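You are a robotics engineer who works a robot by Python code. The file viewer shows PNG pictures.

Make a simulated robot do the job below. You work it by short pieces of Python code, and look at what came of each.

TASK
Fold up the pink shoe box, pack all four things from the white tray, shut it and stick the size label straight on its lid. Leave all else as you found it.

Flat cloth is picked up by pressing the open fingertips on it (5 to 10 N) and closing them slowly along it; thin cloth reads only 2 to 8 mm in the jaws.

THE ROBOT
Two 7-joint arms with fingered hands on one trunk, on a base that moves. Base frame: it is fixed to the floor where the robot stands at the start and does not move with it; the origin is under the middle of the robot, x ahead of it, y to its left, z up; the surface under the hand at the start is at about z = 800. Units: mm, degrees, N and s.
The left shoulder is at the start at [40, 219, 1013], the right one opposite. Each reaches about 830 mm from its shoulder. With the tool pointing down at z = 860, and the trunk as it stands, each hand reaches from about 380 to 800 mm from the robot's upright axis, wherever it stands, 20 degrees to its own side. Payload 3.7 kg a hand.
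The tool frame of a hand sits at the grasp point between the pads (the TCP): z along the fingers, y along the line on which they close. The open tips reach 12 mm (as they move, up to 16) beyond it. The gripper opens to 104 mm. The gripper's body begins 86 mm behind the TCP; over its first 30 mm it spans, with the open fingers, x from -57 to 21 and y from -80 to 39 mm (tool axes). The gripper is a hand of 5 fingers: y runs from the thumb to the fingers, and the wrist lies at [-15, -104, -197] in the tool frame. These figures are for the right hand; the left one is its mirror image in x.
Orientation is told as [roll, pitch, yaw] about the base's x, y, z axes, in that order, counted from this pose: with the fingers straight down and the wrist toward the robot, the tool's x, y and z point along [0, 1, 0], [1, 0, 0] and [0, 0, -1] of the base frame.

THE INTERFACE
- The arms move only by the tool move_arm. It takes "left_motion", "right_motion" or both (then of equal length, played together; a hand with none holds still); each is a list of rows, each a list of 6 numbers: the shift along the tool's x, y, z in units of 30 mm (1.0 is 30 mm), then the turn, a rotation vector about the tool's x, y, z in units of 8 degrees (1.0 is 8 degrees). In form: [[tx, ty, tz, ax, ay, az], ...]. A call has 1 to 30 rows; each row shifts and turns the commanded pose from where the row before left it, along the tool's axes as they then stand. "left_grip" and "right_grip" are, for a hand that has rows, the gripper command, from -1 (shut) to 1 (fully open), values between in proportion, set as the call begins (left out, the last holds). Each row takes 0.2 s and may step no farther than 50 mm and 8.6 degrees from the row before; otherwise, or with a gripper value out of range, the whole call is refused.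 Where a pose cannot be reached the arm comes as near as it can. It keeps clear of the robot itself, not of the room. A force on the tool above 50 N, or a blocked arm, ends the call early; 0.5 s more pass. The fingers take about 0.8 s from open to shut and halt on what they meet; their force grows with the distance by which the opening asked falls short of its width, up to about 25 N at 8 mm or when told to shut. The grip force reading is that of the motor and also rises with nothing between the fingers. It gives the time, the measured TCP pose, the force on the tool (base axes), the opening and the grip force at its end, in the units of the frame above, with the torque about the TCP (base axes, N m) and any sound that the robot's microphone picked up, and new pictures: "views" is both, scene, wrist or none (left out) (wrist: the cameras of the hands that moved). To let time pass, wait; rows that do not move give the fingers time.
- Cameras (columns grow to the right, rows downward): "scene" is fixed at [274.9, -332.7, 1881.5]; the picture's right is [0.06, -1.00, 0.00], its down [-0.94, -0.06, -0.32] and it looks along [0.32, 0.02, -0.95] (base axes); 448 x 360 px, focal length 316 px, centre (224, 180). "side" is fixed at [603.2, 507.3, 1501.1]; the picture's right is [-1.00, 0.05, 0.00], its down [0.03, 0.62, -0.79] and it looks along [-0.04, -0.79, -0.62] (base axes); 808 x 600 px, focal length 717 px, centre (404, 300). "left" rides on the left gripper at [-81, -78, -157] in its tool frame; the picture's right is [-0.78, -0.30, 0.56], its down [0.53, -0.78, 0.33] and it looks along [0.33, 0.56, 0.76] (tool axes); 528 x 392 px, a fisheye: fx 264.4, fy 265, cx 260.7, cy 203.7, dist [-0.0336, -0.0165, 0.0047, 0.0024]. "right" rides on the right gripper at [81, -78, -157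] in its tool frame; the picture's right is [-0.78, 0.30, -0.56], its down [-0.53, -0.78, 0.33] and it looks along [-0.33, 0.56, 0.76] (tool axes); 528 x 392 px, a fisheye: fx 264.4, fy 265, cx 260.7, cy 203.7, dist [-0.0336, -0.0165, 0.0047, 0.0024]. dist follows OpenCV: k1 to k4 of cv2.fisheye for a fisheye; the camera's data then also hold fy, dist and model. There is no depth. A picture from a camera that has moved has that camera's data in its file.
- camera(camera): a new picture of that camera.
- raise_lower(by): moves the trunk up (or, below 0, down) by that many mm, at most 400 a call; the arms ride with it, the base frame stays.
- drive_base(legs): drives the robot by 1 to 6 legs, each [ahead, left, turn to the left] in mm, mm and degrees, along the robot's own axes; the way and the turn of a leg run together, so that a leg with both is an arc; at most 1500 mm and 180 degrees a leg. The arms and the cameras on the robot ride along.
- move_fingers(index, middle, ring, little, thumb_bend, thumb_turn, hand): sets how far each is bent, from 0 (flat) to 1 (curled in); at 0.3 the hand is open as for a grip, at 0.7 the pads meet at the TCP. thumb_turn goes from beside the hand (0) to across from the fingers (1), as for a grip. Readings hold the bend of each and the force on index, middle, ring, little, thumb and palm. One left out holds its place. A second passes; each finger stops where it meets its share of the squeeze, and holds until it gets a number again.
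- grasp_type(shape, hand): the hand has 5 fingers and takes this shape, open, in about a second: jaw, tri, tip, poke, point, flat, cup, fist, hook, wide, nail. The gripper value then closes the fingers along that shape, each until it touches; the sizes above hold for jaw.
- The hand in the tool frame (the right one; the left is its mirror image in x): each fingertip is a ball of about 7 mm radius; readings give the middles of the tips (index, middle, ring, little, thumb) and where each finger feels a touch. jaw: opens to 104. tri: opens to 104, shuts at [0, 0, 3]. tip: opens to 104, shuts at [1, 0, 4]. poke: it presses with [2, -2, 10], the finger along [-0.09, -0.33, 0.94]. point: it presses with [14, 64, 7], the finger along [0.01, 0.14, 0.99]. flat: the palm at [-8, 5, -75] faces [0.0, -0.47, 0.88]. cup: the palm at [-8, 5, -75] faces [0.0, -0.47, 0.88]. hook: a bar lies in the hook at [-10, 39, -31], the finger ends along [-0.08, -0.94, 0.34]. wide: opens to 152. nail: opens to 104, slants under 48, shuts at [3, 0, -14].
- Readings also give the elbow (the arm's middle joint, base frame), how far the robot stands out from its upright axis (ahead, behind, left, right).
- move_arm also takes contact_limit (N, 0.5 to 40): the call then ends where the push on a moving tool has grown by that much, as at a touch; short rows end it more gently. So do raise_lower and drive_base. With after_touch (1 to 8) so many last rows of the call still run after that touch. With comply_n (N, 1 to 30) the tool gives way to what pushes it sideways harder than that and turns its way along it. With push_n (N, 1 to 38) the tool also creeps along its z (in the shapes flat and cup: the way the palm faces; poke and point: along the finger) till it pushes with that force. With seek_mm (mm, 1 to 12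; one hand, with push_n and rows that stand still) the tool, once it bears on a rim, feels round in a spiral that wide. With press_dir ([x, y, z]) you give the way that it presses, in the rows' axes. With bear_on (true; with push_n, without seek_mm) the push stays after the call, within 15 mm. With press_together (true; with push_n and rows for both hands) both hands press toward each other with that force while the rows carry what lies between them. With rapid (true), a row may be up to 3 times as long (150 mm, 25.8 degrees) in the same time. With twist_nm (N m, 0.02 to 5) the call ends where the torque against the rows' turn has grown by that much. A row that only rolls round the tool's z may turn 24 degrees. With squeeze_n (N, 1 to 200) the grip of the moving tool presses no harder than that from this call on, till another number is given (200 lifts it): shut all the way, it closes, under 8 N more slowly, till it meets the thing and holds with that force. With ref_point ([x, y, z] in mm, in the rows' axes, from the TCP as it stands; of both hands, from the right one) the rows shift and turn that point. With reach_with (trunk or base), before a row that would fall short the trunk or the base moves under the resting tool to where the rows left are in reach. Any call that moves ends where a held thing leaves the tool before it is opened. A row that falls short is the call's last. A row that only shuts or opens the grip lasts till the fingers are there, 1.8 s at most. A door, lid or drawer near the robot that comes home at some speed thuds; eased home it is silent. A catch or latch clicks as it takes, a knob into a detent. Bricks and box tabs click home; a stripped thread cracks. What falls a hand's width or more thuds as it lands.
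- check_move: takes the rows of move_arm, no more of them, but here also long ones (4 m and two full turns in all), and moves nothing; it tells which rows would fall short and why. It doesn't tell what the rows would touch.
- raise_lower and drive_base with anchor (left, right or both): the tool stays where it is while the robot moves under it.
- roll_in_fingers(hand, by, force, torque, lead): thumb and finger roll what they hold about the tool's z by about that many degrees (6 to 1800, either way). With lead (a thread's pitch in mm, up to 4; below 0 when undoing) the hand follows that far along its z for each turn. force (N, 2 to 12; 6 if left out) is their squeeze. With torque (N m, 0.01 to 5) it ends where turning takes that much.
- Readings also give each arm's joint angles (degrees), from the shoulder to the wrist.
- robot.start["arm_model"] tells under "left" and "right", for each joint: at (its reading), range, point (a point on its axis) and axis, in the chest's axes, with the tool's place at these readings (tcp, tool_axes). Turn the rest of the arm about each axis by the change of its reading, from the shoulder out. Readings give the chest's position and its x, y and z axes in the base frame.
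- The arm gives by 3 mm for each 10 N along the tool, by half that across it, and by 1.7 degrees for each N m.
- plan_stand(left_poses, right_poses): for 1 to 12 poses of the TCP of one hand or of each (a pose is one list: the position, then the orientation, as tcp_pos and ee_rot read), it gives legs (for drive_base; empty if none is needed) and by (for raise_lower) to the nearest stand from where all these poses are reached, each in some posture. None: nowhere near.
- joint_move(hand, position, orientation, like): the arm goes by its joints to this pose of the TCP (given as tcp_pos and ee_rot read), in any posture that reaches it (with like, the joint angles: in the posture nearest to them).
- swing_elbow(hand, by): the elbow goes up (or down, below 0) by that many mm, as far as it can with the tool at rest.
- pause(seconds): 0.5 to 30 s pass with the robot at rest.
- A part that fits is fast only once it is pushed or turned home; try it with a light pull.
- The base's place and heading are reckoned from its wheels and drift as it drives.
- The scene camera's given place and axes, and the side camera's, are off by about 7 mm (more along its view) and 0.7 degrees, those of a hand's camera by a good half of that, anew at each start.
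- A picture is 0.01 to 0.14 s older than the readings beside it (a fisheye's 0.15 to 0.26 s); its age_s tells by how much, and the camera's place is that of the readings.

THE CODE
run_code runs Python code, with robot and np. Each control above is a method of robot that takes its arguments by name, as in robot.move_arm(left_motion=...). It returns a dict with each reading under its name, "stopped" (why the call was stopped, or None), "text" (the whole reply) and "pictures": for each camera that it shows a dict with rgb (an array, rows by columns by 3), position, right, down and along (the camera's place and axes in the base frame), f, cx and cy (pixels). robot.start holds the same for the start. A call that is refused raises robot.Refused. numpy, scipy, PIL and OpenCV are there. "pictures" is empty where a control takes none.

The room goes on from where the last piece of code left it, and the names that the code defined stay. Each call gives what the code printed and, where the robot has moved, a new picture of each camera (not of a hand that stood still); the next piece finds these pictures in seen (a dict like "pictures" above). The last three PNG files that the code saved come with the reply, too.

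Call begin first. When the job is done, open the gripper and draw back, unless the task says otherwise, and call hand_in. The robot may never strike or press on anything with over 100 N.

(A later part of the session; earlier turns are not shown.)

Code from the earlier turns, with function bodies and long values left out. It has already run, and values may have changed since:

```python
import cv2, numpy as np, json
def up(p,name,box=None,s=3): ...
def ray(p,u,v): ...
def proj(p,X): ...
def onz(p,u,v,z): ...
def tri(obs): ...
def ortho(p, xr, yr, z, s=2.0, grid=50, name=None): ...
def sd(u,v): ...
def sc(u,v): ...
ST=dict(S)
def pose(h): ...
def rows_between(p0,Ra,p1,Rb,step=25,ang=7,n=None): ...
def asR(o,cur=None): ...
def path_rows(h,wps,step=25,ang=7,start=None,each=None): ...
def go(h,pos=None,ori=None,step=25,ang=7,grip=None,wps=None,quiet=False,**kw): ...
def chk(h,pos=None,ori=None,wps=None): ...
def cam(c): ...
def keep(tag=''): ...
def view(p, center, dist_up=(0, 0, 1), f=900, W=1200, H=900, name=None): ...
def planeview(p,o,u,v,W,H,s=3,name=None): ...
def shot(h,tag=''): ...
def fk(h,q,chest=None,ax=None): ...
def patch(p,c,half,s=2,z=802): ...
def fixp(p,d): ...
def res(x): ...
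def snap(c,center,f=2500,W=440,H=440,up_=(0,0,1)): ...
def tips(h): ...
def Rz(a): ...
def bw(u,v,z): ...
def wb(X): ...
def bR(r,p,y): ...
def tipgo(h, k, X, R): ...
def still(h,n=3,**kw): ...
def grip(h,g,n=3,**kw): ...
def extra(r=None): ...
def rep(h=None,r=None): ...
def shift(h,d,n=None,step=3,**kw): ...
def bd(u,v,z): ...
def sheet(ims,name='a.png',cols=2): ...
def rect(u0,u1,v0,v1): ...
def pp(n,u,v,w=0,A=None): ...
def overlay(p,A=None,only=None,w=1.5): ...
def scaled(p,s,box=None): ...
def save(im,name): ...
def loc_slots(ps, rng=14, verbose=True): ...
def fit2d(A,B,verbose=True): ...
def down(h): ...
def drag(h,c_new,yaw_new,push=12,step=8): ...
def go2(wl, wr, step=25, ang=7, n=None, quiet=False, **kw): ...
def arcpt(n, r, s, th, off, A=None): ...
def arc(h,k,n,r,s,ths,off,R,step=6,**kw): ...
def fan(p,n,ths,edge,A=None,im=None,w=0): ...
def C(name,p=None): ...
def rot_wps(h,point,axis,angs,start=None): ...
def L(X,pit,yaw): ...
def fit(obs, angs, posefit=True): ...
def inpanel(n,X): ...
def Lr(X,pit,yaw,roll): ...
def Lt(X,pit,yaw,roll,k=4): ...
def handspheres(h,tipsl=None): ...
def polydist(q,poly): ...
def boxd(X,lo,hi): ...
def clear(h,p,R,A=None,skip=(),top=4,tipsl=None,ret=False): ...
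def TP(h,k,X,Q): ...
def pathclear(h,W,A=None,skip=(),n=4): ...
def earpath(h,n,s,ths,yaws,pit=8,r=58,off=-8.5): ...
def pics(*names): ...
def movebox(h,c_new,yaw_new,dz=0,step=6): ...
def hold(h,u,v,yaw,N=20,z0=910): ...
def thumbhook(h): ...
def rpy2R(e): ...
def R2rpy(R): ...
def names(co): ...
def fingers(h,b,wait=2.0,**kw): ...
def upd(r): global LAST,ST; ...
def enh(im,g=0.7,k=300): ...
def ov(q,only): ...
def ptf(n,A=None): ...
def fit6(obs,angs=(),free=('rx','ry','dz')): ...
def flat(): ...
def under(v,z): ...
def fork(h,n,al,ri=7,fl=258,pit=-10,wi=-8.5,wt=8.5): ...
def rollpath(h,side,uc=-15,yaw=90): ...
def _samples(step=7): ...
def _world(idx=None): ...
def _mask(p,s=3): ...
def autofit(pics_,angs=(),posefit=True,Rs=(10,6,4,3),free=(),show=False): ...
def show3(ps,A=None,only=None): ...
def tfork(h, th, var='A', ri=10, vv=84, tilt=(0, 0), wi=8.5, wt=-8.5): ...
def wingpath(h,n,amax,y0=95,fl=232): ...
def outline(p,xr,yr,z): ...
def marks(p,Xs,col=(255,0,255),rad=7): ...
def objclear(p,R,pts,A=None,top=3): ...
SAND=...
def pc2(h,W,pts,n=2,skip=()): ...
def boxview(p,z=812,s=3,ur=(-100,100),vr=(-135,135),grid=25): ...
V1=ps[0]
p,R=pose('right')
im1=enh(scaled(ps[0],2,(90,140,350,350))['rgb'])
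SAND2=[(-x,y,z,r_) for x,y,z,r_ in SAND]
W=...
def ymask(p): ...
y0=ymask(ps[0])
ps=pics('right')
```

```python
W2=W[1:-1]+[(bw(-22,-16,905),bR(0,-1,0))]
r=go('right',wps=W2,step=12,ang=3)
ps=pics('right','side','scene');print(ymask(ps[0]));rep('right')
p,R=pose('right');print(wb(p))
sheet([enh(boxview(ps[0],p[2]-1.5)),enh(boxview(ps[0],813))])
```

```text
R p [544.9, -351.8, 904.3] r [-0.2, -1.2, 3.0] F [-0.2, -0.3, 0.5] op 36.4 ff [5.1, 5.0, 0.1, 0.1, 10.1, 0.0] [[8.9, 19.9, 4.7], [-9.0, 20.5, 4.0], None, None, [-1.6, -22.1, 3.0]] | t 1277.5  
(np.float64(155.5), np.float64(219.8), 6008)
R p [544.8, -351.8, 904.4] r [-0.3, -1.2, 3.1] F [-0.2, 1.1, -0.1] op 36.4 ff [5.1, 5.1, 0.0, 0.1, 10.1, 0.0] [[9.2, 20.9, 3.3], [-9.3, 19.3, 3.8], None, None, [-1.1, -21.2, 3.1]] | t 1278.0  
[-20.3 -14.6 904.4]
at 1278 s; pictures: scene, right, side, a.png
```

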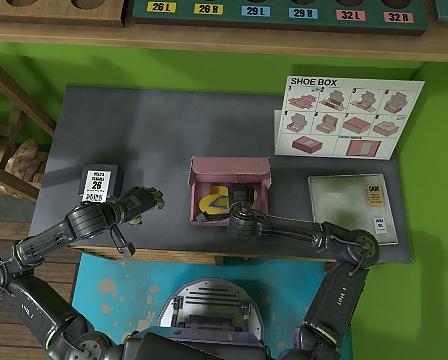

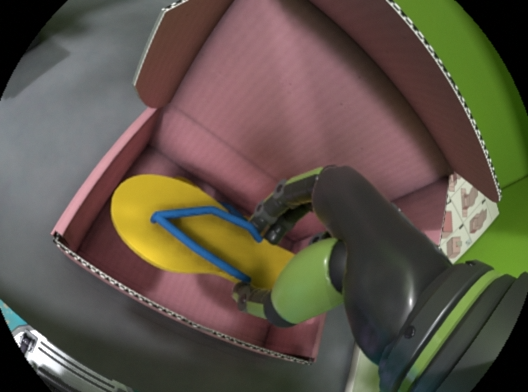

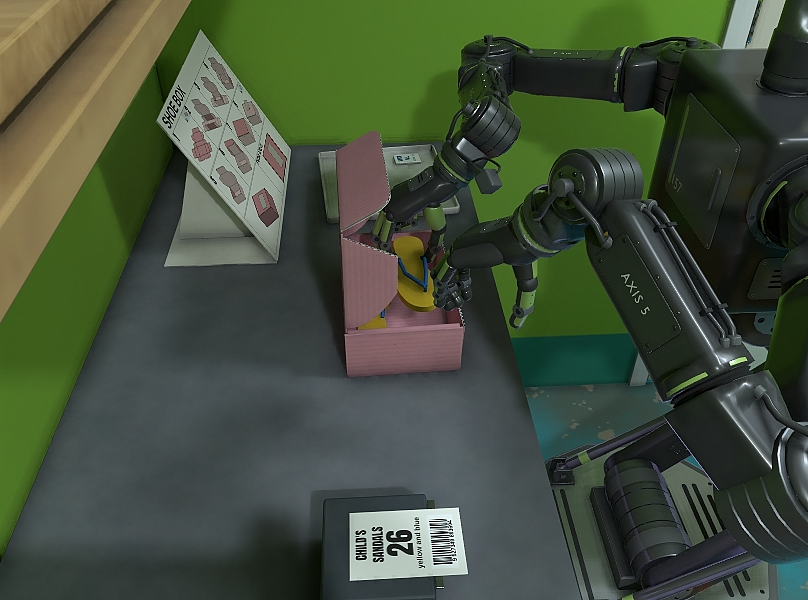

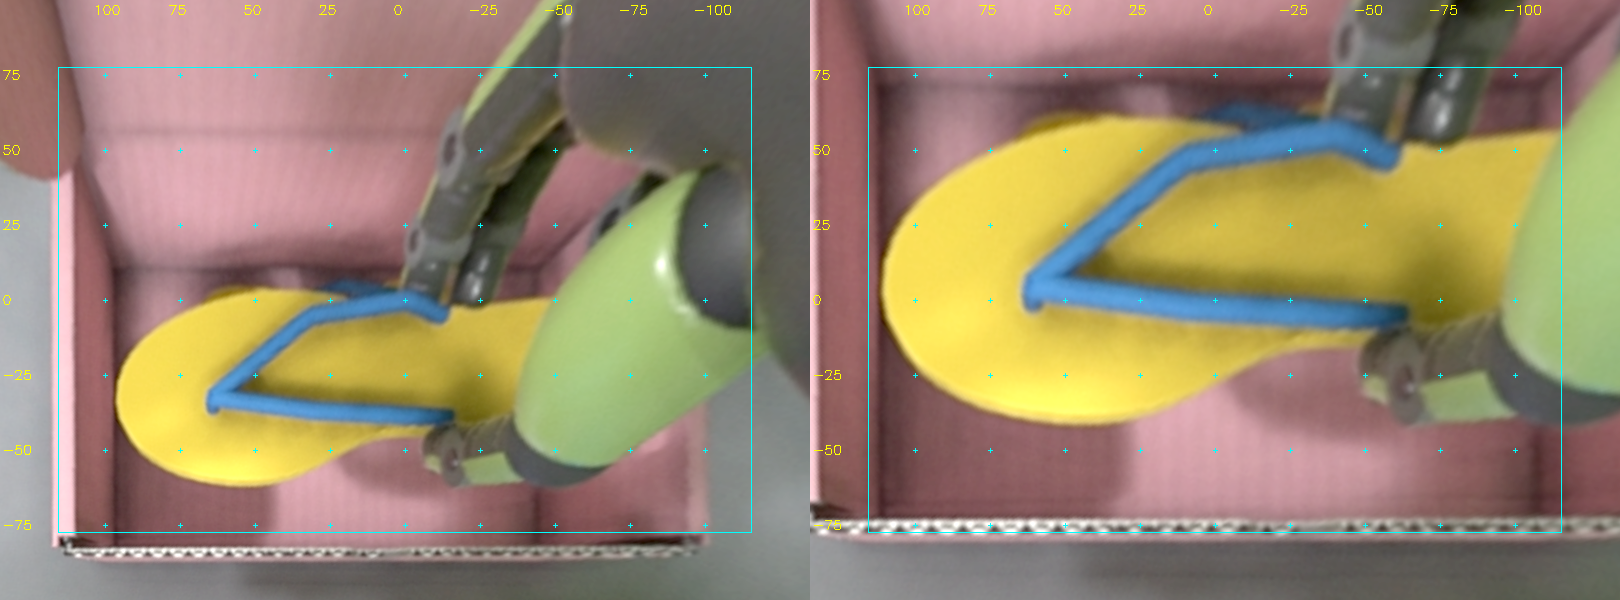

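```python
RB=bR(0,-0.5,-3.5)
r=go('right',bw(-23.5,-14,840),RB,step=6,contact_limit=3)
if not r['stopped']: r=go('right',bw(-24,-14,814),RB,step=2.5,contact_limit=2)
ps=pics('right','side','scene');rep('right');p,R=pose('right');print(wb(p))
sheet([enh(boxview(ps[0],813)),enh(boxview(ps[2],813))])
```

```text
R p [539.5, -351.5, 840.6] r [0.1, -0.7, -0.3] F [0.0, -0.4, -0.3] op 36.4 ff [5.0, 5.1, 0.0, 0.0, 10.1, 0.1] [[8.6, 20.2, 3.8], [-9.1, 19.7, 4.1], None, None, [-0.7, -21.6, 2.5]] | t 1281.0  
R p [541.2, -352.0, 823.0] r [-0.1, -0.4, -0.3] F [-0.4, -0.4, 0.0] op 36.2 ff [5.2, 5.5, 0.1, 0.0, 10.7, 0.0] [[8.3, 19.4, 3.9], [-9.0, 20.2, 3.5], None, None, [-1.4, -20.6, 3.4]] | t 1283.5 STOP stopped in row 10 (right hand): the force on the tool changed by as much as was asked; the 
R p [541.2, -351.8, 823.2] r [-0.1, -0.4, -0.3] F [-0.5, 0.3, -0.2] op 36.2 ff [5.3, 5.5, 0.0, 0.1, 10.7, 0.1] [[8.4, 20.0, 4.0], [-9.5, 20.6, 3.5], None, None, [-1.7, -20.7, 3.6]] | t 1284.0  
[-23.9 -14.4 823.2]
at 1284 s; pictures: scene, right, side, a.png
```

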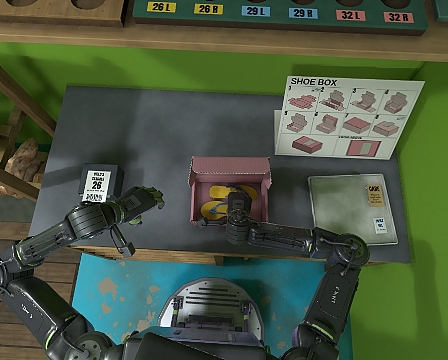

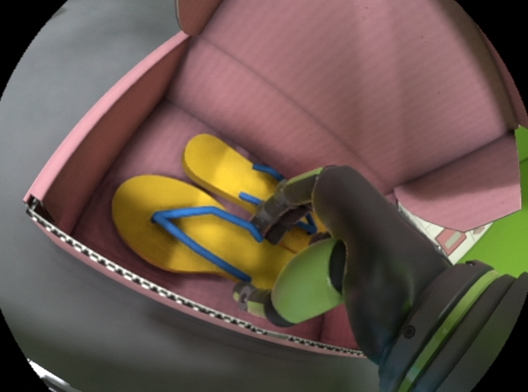

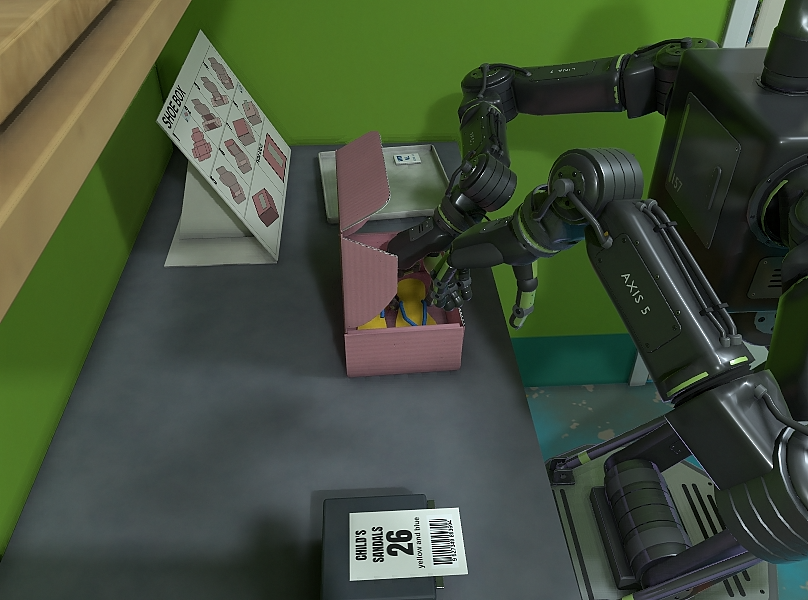

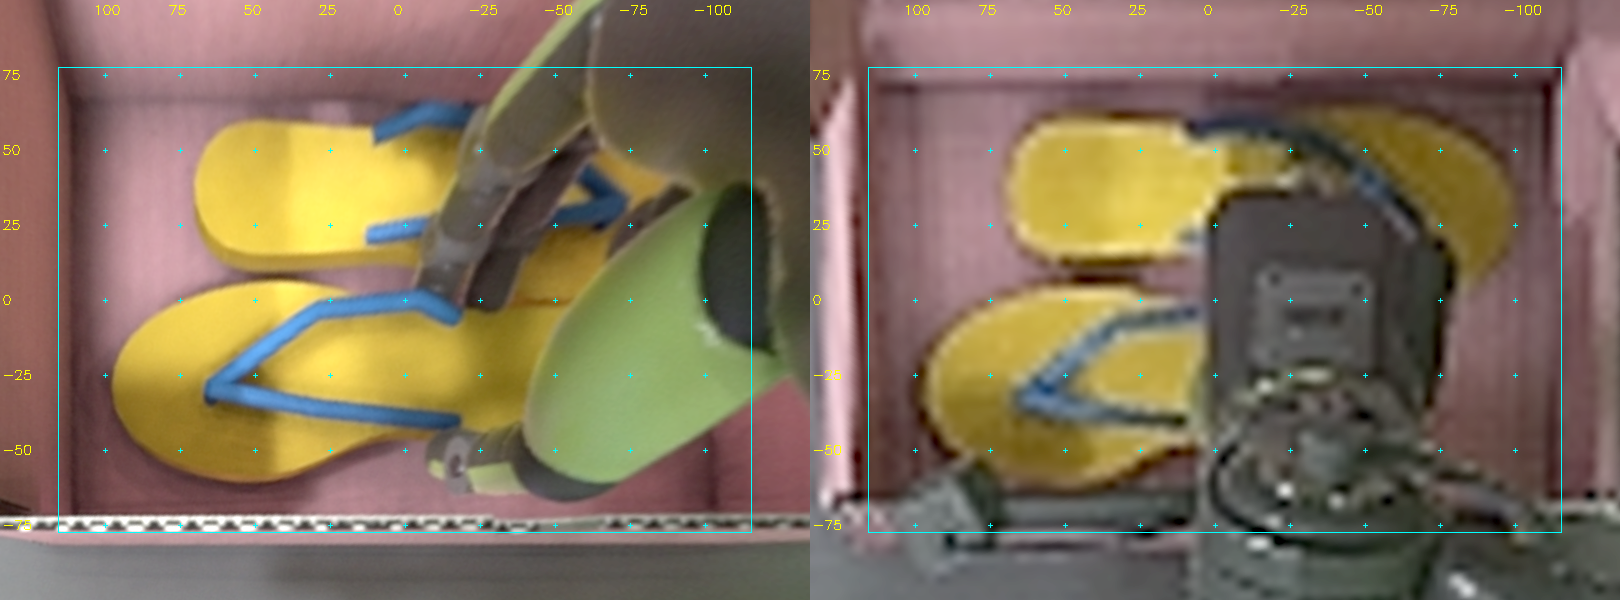

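```python
RB=bR(0,1.5,-4)
r=go('right',bw(-28,-13,823),RB,step=2,contact_limit=2)
r=go('right',bw(-28,-13,813.5),RB,step=2,contact_limit=2)
upd(robot.pause(seconds=0.5));rep('right');p,R=pose('right');print(wb(p))
```

```text
R p [536.2, -351.4, 823.3] r [0.1, 1.6, -0.9] F [-0.9, 0.2, -0.4] op 35.4 ff [5.1, 5.7, 0.0, 0.1, 10.7, 0.0] [[9.0, 19.5, 3.5], [-8.9, 19.3, 4.1], None, None, [-0.6, -21.3, 3.1]] | t 1284.9  
R p [536.6, -350.3, 815.5] r [0.1, 1.5, -0.8] F [0.0, -0.3, 0.4] op 35.4 ff [5.6, 5.3, 0.0, 0.0, 10.6, 0.0] [[9.7, 20.3, 5.1], [-9.4, 20.3, 4.0], None, None, [-0.8, -20.9, 3.5]] | t 1286.5 STOP stopped in row 5 (right hand): the force on the tool changed by as much as was asked; the  
R p [536.6, -350.3, 815.5] r [0.1, 1.5, -0.8] F [0.3, 0.0, 0.7] op 35.4 ff [5.7, 5.3, 0.0, 0.0, 10.5, 0.1] [[8.9, 20.1, 5.5], [-9.5, 20.4, 3.7], None, None, [-0.9, -20.7, 2.7]] | t 1287.0  
[-28.4 -12.7 815.5]
at 1287 s; pictures: scene, right, side
```

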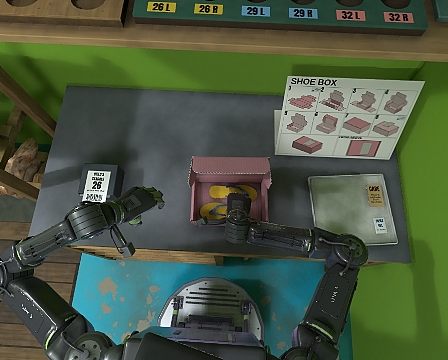

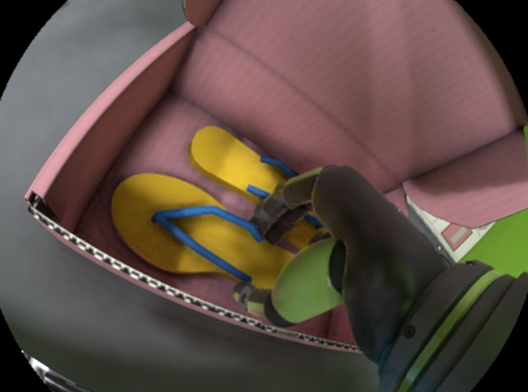

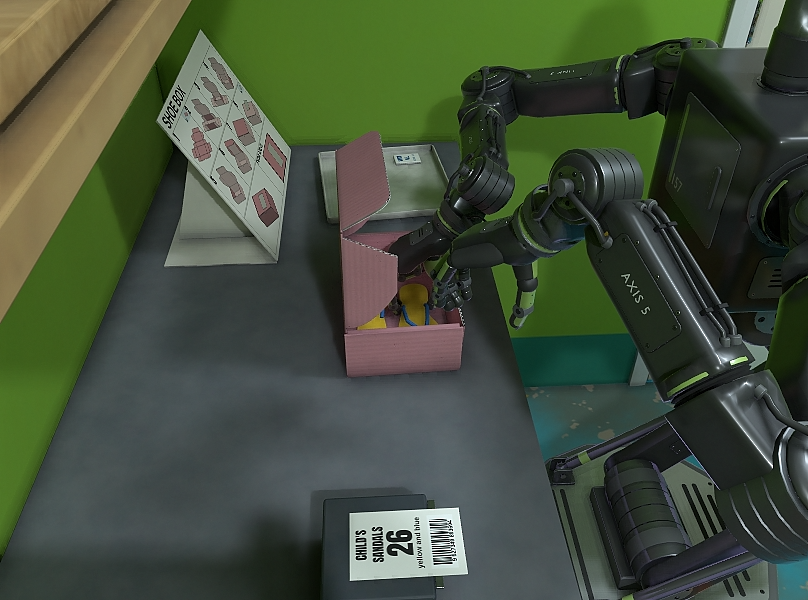

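```python
shift('right',bd(1,0,0.8),n=1)
grip('right',-0.1,n=5);rep('right')
p,R=pose('right')
r=go('right',p+bd(1,0,30),R,step=4,contact_limit=2)
if not r['stopped']: r=go('right',wps=[(bw(-25,-13,880),R),(bw(-40,-13,925),R)],step=10,contact_limit=3)
ps=pics('right','side','scene');rep('right')
sheet([enh(boxview(ps[0],813)),enh(boxview(ps[2],813))])
```

```text
R p [538.5, -349.8, 819.4] r [0.2, 1.6, -0.8] F [-0.3, 0.4, -0.6] op 45.8 ff [0.0, 0.2, 0.0, 0.1, 0.0, 0.0] [None, [-8.8, 51.7, -7.0], None, None, None] | t 1289.3  
R p [537.7, -349.5, 846.6] r [0.2, 1.6, -0.8] F [0.7, -0.1, -0.2] op 47.5 ff [0.1, 0.1, 0.0, 0.1, 0.1, 0.0]  | t 1291.3  
R p [525.3, -352.0, 926.1] r [0.1, 1.5, -0.8] F [-0.1, 0.7, -0.2] op 47.5 ff [0.1, 0.0, 0.1, 0.1, 0.0, 0.0]  | t 1294.9  
R p [525.3, -352.0, 925.9] r [0.0, 1.6, -0.8] F [-0.1, 0.1, 0.6] op 47.5 ff [0.0, 0.0, 0.1, 0.1, 0.0, 0.0]  | t 1295.4
at 1295 s; pictures: scene, right, side, a.png
```

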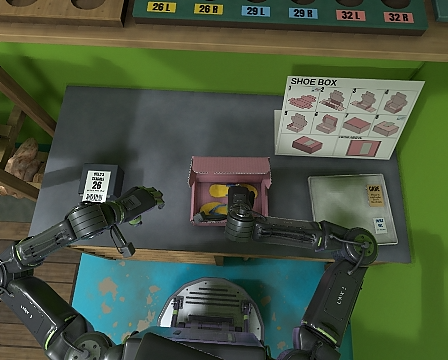

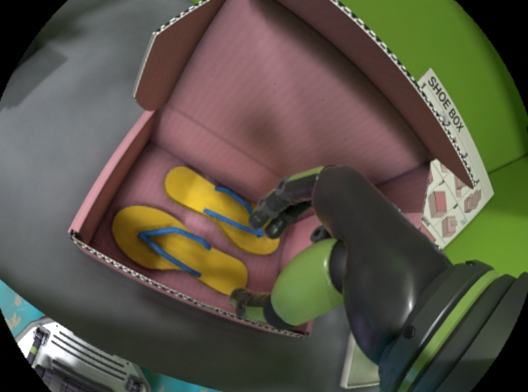

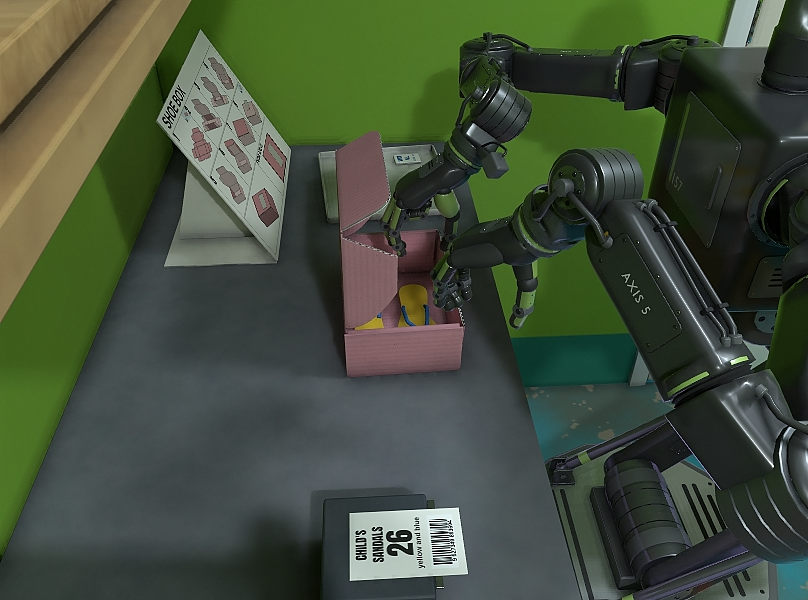

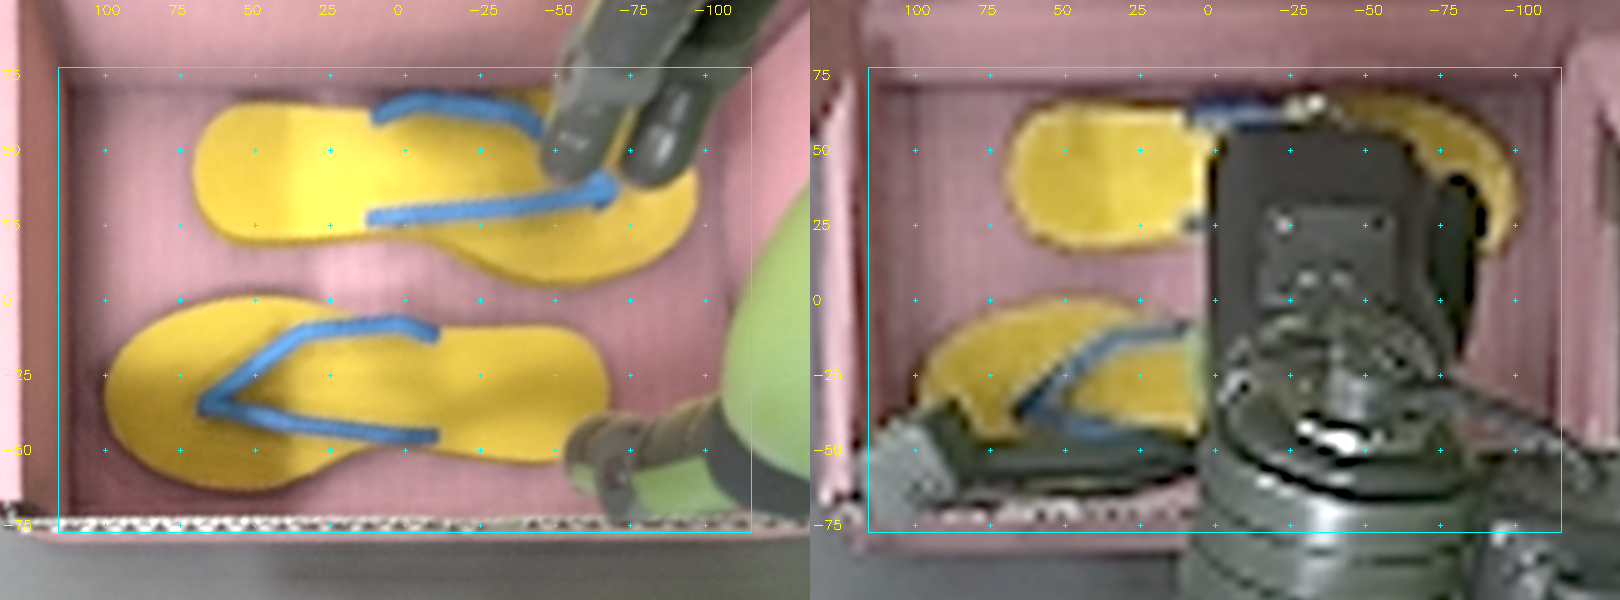

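```python
W=[(bw(-60,-13,930),bR(0,0,0)),(bw(-62,-150,930),bR(0,0,0)),([520,-600,910],rpy2R([0,0,4])),([522,-720,890],rpy2R([0,0,4]))]
pathclear('right',W,n=2)
go('right',wps=W,step=25);print(ST['right_elbow'])
grip('right',0.35,n=3)
for y in(-770,-810,-835,-854):
    go('right',[522,y,870],rpy2R([0,-1,4]),step=15,quiet=True);print(y,ST['right_elbow'],ST['right_force'])
    if ST['right_elbow'][1]<-850: break
ps=pics('right','side','scene');rep('right')
```

```text
th/F:37 palm/tuck:51 f3/WR:56
   th/F:40 palm/tuck:57 f0/F:61
--
   f1/WR:19 f2/WR:24 palm/WR:33
   f0/WR:23 f1/WR:35 f0/SR:40
--
   f0/SR:73 f0/OR:73 f0/WR:73
   f1/tray:77 th/tray:78 f0/tray:80
--
   f0/tray:66 f1/tray:67 th/tray:68
   f0/tray:56 f1/tray:57 th/tray:58
--
R p [523.4, -719.4, 888.5] r [0.2, 0.1, 4.2] F [0.5, 0.6, 0.1] op 47.5 ff [0.0, 0.0, 0.1, 0.0, 0.0, 0.1]  | t 1299.8  
[139.5, -825.0, 1114.7]
-770 [126.9, -827.1, 1120.4] [0.3, 0.2, -0.7]
-810 [126.7, -825.4, 1120.8] [0.5, -0.2, 0.1]
-835 [127.8, -826.3, 1120.2] [-1.0, 0.3, 0.7]
-854 [129.2, -827.8, 1120.1] [-0.5, -0.7, 0.5]
R p [521.4, -854.0, 870.3] r [-0.1, -1.0, 3.9] F [0.3, -0.3, 0.3] op 69.8 ff [0.0, 0.1, 0.0, 0.0, 0.1, 0.1]  | t 1305.3
at 1305 s; pictures: scene, right, side
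```

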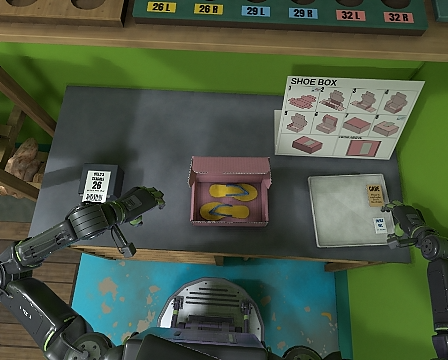

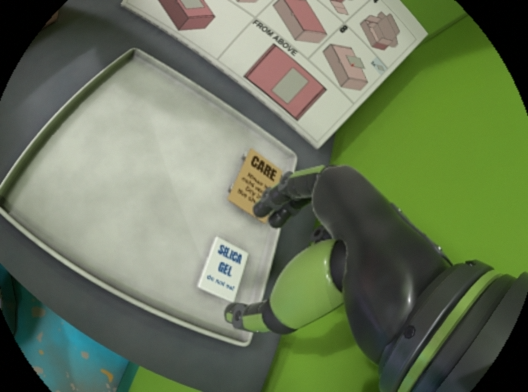

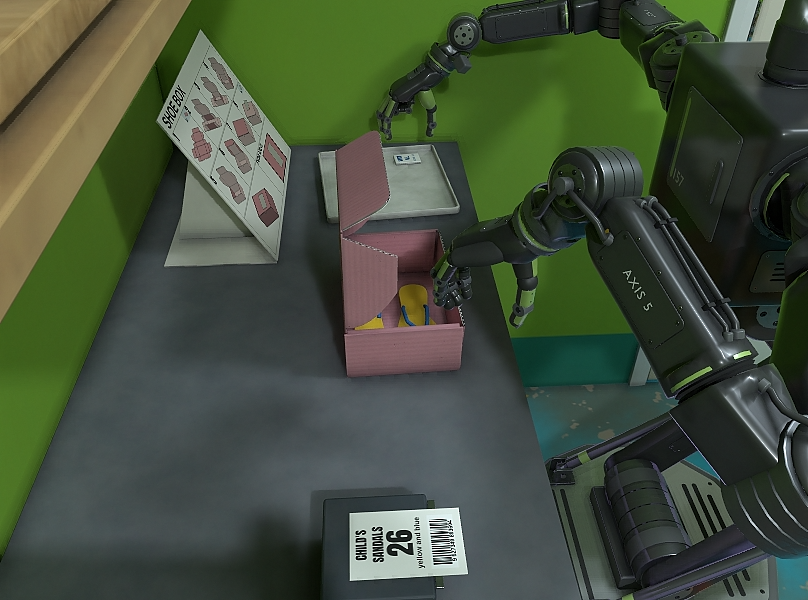

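```python
P1=ps[0]
go('right',[540,-780,850],rpy2R([0,0,4]),step=15)
P2,=pics('right')
sheet([enh(ortho(v,(460,690),(-920,-790),812,4.5),0.9,270) for v in (P1,P2,V1)],cols=3)
save(np.hstack([scaled(P1,5,(180,140,300,310))['rgb'],scaled(P2,5,(240,150,360,320))['rgb']]),'b.png')
print(P1['position'],P2['position'],V1['position'])
```

```text
R p [540.3, -780.2, 848.9] r [0.0, 0.1, 4.1] F [-0.4, 0.2, 0.4] op 69.8 ff [0.0, 0.0, 0.1, 0.0, 0.0, 0.0]  | t 1307.1  
[ 438.1 -774.1 1028.8] [ 459.2 -700.1 1010.5] [ 461.3 -830.  1061.4]
at 1308 s; pictures: scene, right, side, a.png, b.png
```

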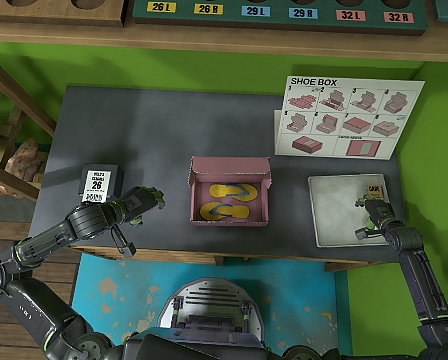

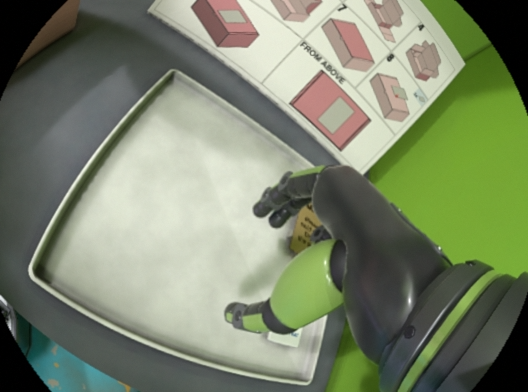

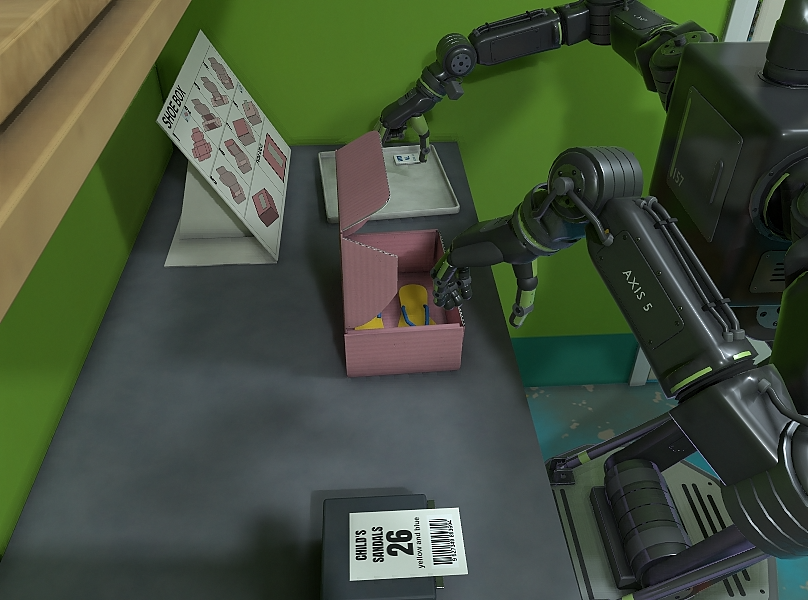

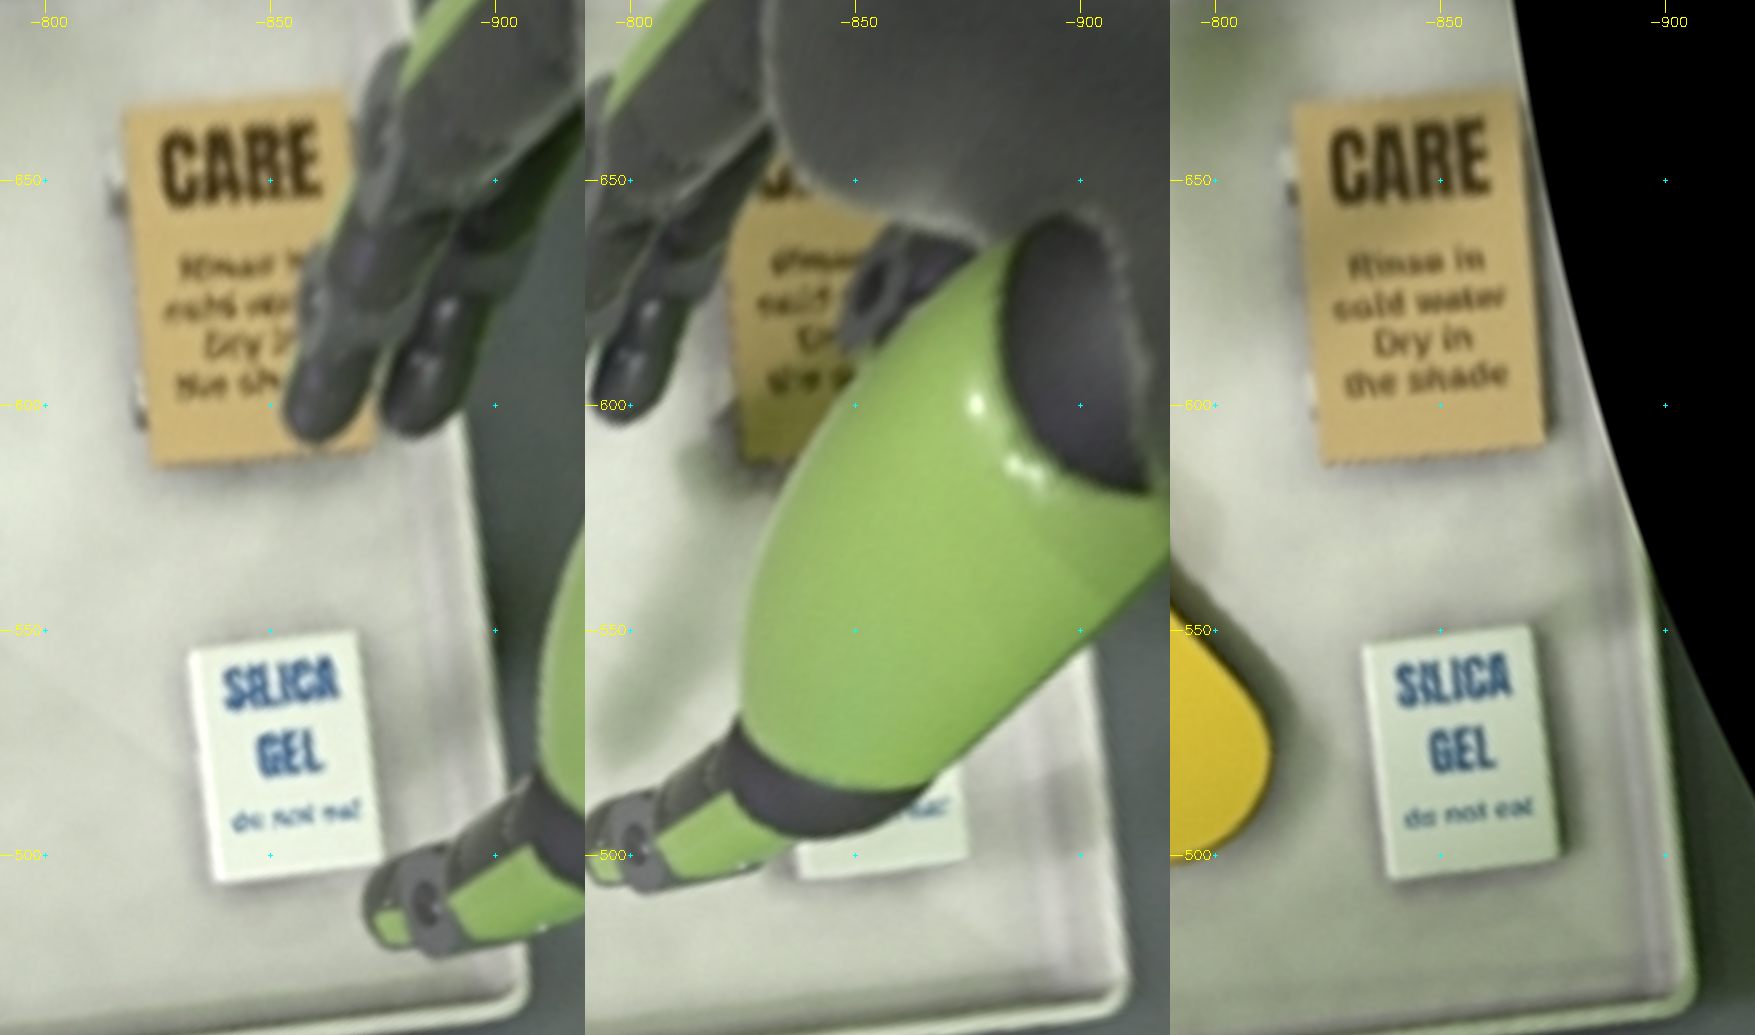

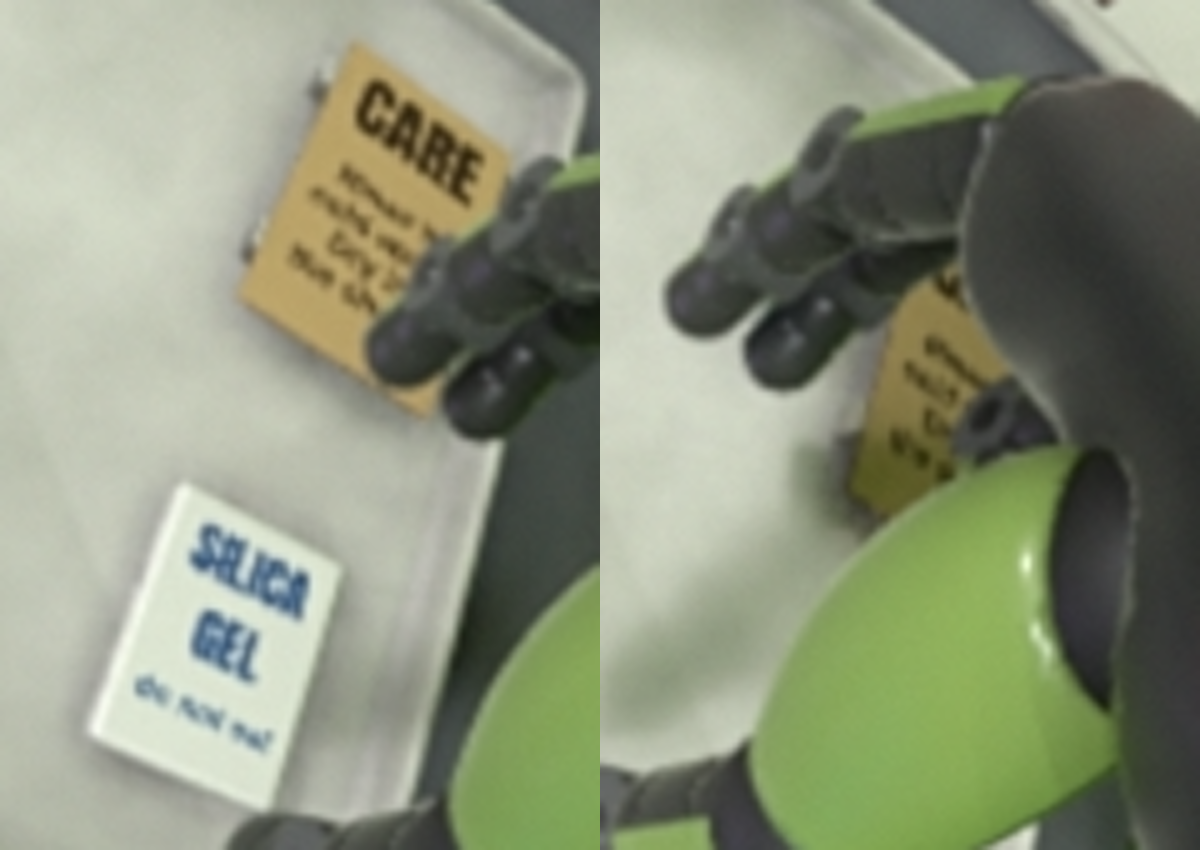

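```python
RP=rpy2R([0,-1,7])
grip('right',0.25,n=3)
go('right',wps=[([524,-853,850],RP),([524,-853.5,832],RP)],step=12,contact_limit=3)
ps=pics('right');rep('right')
T=tips('right');Tf=T.copy();Tf[:,2]=812;print(T[[0,1,4]].round(1))
q=dict(ps[0]);q['rgb']=marks(ps[0],Tf[[0,1,4]])
save(enh(scaled(q,4,(170,150,340,370))['rgb'],0.9,270),'b.png')
```

```text
R p [523.6, -852.5, 832.0] r [0.3, -1.1, 6.6] F [0.2, 0.4, -1.3] op 66.9 ff [0.1, 0.0, 0.0, 0.1, 0.0, 0.0]  | t 1312.6  
R p [523.6, -852.1, 832.1] r [0.3, -1.1, 6.6] F [0.4, 0.4, -0.1] op 66.9 ff [0.0, 0.1, 0.1, 0.1, 0.0, 0.1]  | t 1313.1  
[[ 562.1 -839.4  829.4]
 [ 564.3 -855.3  828.4]
 [ 484.1 -856.8  828.7]]
at 1313 s; pictures: scene, right, side, b.png
```

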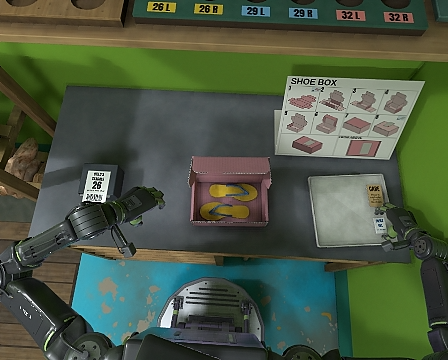

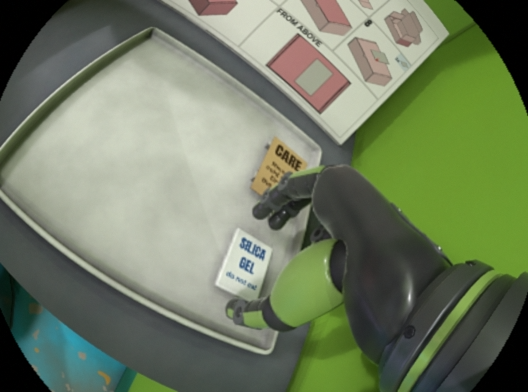

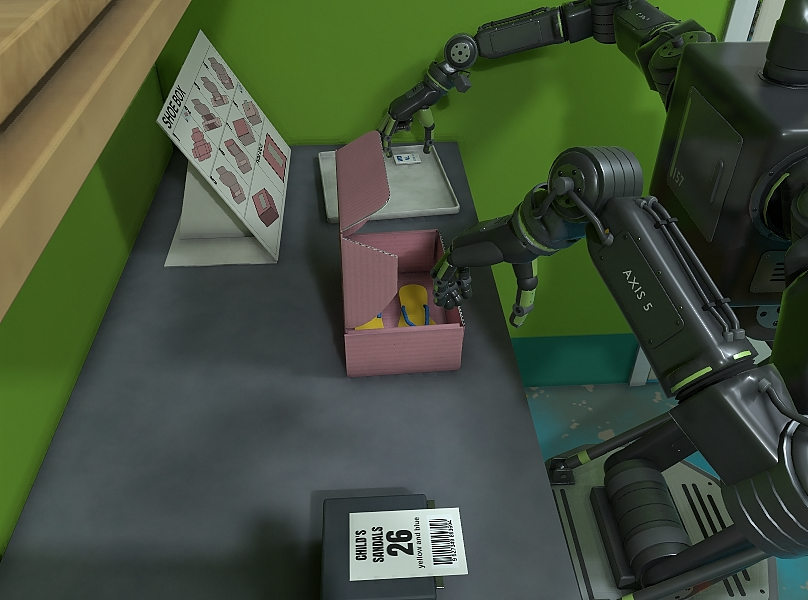

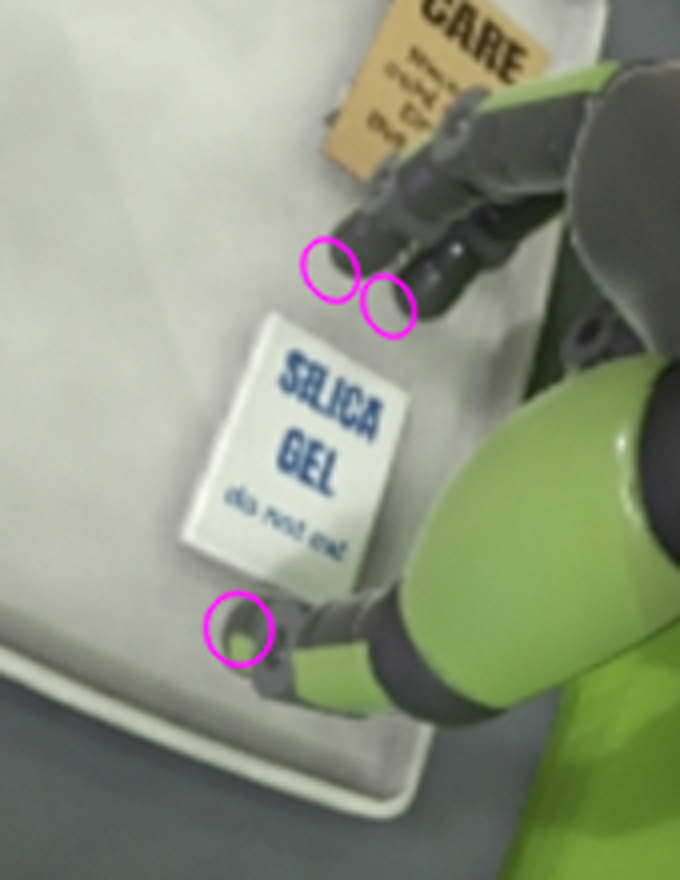

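```python
go('right',[523.5,-854.5,821],RP,step=4,contact_limit=3)
r=still('right',n=10,push_n=2.0);rep('right')
r=grip('right',0.08,n=4);r=still('right',n=4,push_n=2.0);rep('right')
r=still('right',n=9,right_grip=-1,squeeze_n=5,push_n=2.0);rep('right')
r=shift('right',[0,0,10],n=4);rep('right')
upd(robot.pause(seconds=1.5));rep('right')
ps=pics('right');save(enh(scaled(ps[0],4,(170,150,340,370))['rgb'],0.9,270),'b.png')
```

```text
R p [524.9, -855.6, 820.1] r [-0.2, -0.9, 7.2] F [0.6, -0.3, -0.5] op 66.9 ff [0.0, 0.1, 0.1, 0.0, 0.0, 0.0]  | t 1314.2  
R p [523.1, -853.8, 815.5] r [-0.2, -0.8, 7.2] F [0.2, -1.2, 0.9] op 63.4 ff [0.0, 0.0, 0.0, 0.1, 1.4, 0.0] [None, None, None, None, [3.8, -44.9, 11.1]] | t 1316.5  
R p [522.6, -855.1, 816.5] r [-0.3, -0.9, 7.3] F [0.5, 0.1, 0.5] op 55.7 ff [0.0, 0.0, 0.1, 0.0, 0.6, 0.1] [None, None, None, None, [4.4, -40.2, 11.4]] | t 1319.6  
R p [524.0, -853.5, 818.3] r [-0.2, -1.2, 7.1] F [0.3, -0.3, 3.3] op 42.9 ff [1.7, 3.6, 0.0, 0.0, 3.8, 0.0] [[9.9, 27.2, 10.3], [-6.5, 28.0, 10.9], None, None, [-0.1, -26.6, 8.1]] | t 1322.3  
R p [523.3, -855.5, 826.1] r [-0.3, -0.9, 7.1] F [-0.1, 0.4, -0.5] op 39.7 ff [0.0, 2.5, 0.0, 0.0, 2.2, 0.1] [None, [-5.9, 24.4, 10.1], None, None, [-5.6, -27.8, 9.3]] | t 1323.4  
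R p [523.6, -855.4, 825.8] r [-0.1, -1.0, 7.2] F [-0.8, -0.6, 0.4] op 39.3 ff [0.2, 2.2, 0.0, 0.1, 2.4, 0.0] [None, [-5.7, 24.5, 10.9], None, None, [-5.0, -28.1, 11.5]] | t 1324.9
at 1325 s; pictures: scene, right, side, b.png
```

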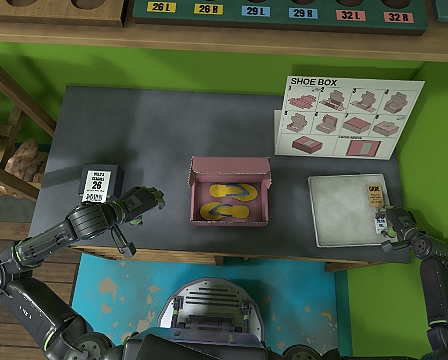

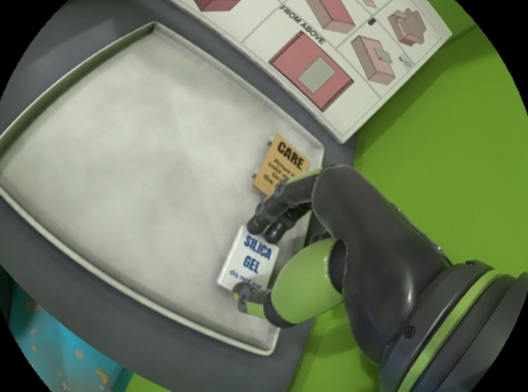

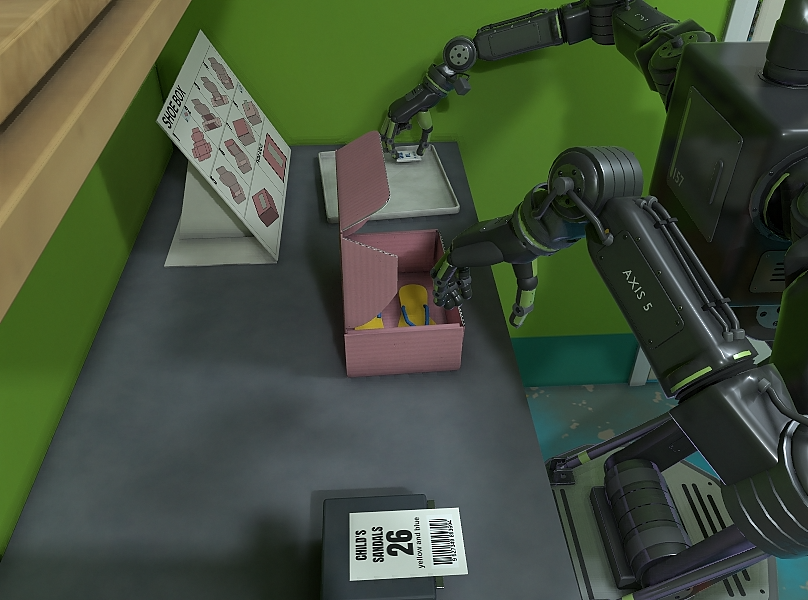

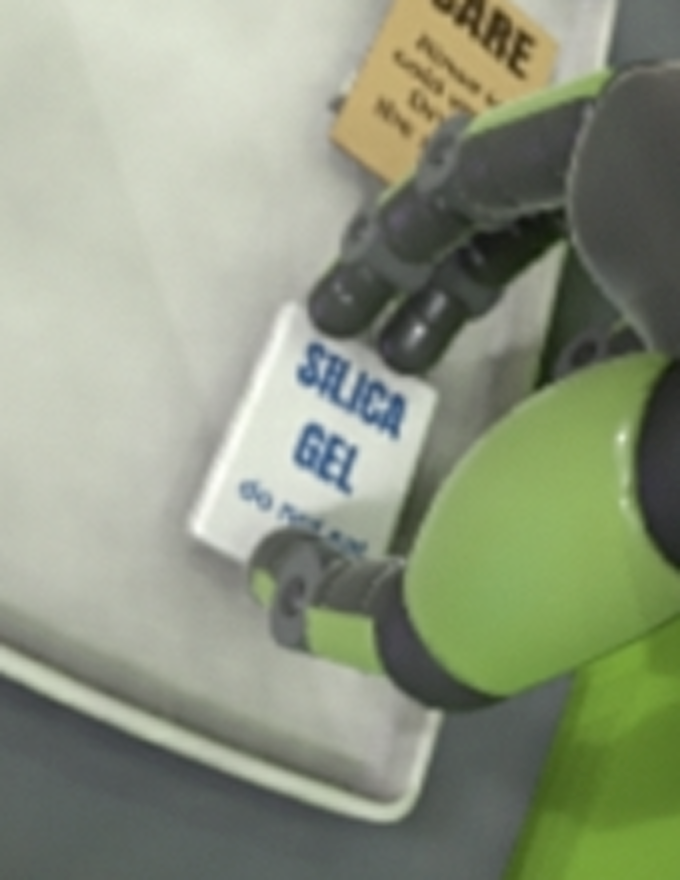

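```python
r=go('right',wps=[([523.5,-850,823],RP),([540,-745,823],rpy2R([0,-1,-25]))],step=8,ang=3)
if not r['stopped']:
    r=shift('right',[0,0,-4],n=3,contact_limit=1.5)
grip('right',0.2,n=5);rep('right')
p,R=pose('right');go('right',p+[0,0,45],R,step=10)
upd(robot.grasp_type(shape='nail',hand='right'))
for g_ in(0.3,0.15,0.05,-0.05,-0.15,-0.3,-0.5):
    grip('right',g_,n=4);print(g_,ST['right_opening'],np.array(ST['right_fingertips'])[[0,1,4]].tolist())
grip('right',-0.1,n=4)
ps=pics('right');save(enh(ortho(ps[0],(460,690),(-900,-680),810,3.5),0.9,270),'b.png')
```

```text
R p [539.4, -744.4, 824.1] r [0.1, -0.8, -25.0] F [0.3, -0.2, -0.7] op 39.3 ff [0.2, 2.1, 0.0, 0.0, 2.3, 0.0] [None, [-5.9, 24.9, 10.6], None, None, [-5.6, -27.7, 11.9]] | t 1328.9  
R p [539.6, -744.5, 820.4] r [0.1, -0.7, -24.9] F [-0.4, 0.1, 2.3] op 64.4 ff [0.1, 0.0, 0.0, 0.0, 2.6, 0.0] [None, None, None, None, [-1.3, -41.3, 9.5]] | t 1331.8  
R p [539.4, -744.9, 864.2] r [0.2, -0.8, -24.9] F [-0.3, 0.1, 0.1] op 62.9 ff [0.1, 0.0, 0.0, 0.0, 0.0, 0.0]  | t 1333.1  
0.3 66.8 [[0.2, 40.6, -0.2], [-9.4, -4.8, -47.4], [1.3, -42.7, 0.1]]
0.15 60.2 [[-0.2, 36.0, -6.0], [-9.4, -4.8, -47.4], [0.7, -37.5, -6.6]]
0.05 54.7 [[0.1, 34.5, -7.9], [-9.1, -4.1, -49.0], [0.2, -34.7, -10.1]]
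-0.05 49.8 [[1.0, 31.7, -13.1], [-8.7, -5.4, -47.1], [0.4, -31.7, -13.1]]
-0.15 43.7 [[0.5, 28.7, -14.4], [-8.7, -5.4, -47.1], [2.0, -30.6, -15.4]]
-0.3 37.1 [[1.3, 25.7, -14.4], [-8.7, -5.4, -47.1], [1.2, -26.7, -15.7]]
-0.5 27.6 [[1.4, 20.6, -13.9], [-8.7, -5.4, -47.1], [1.8, -21.6, -14.9]]
at 1347 s; pictures: scene, right, side, b.png
```

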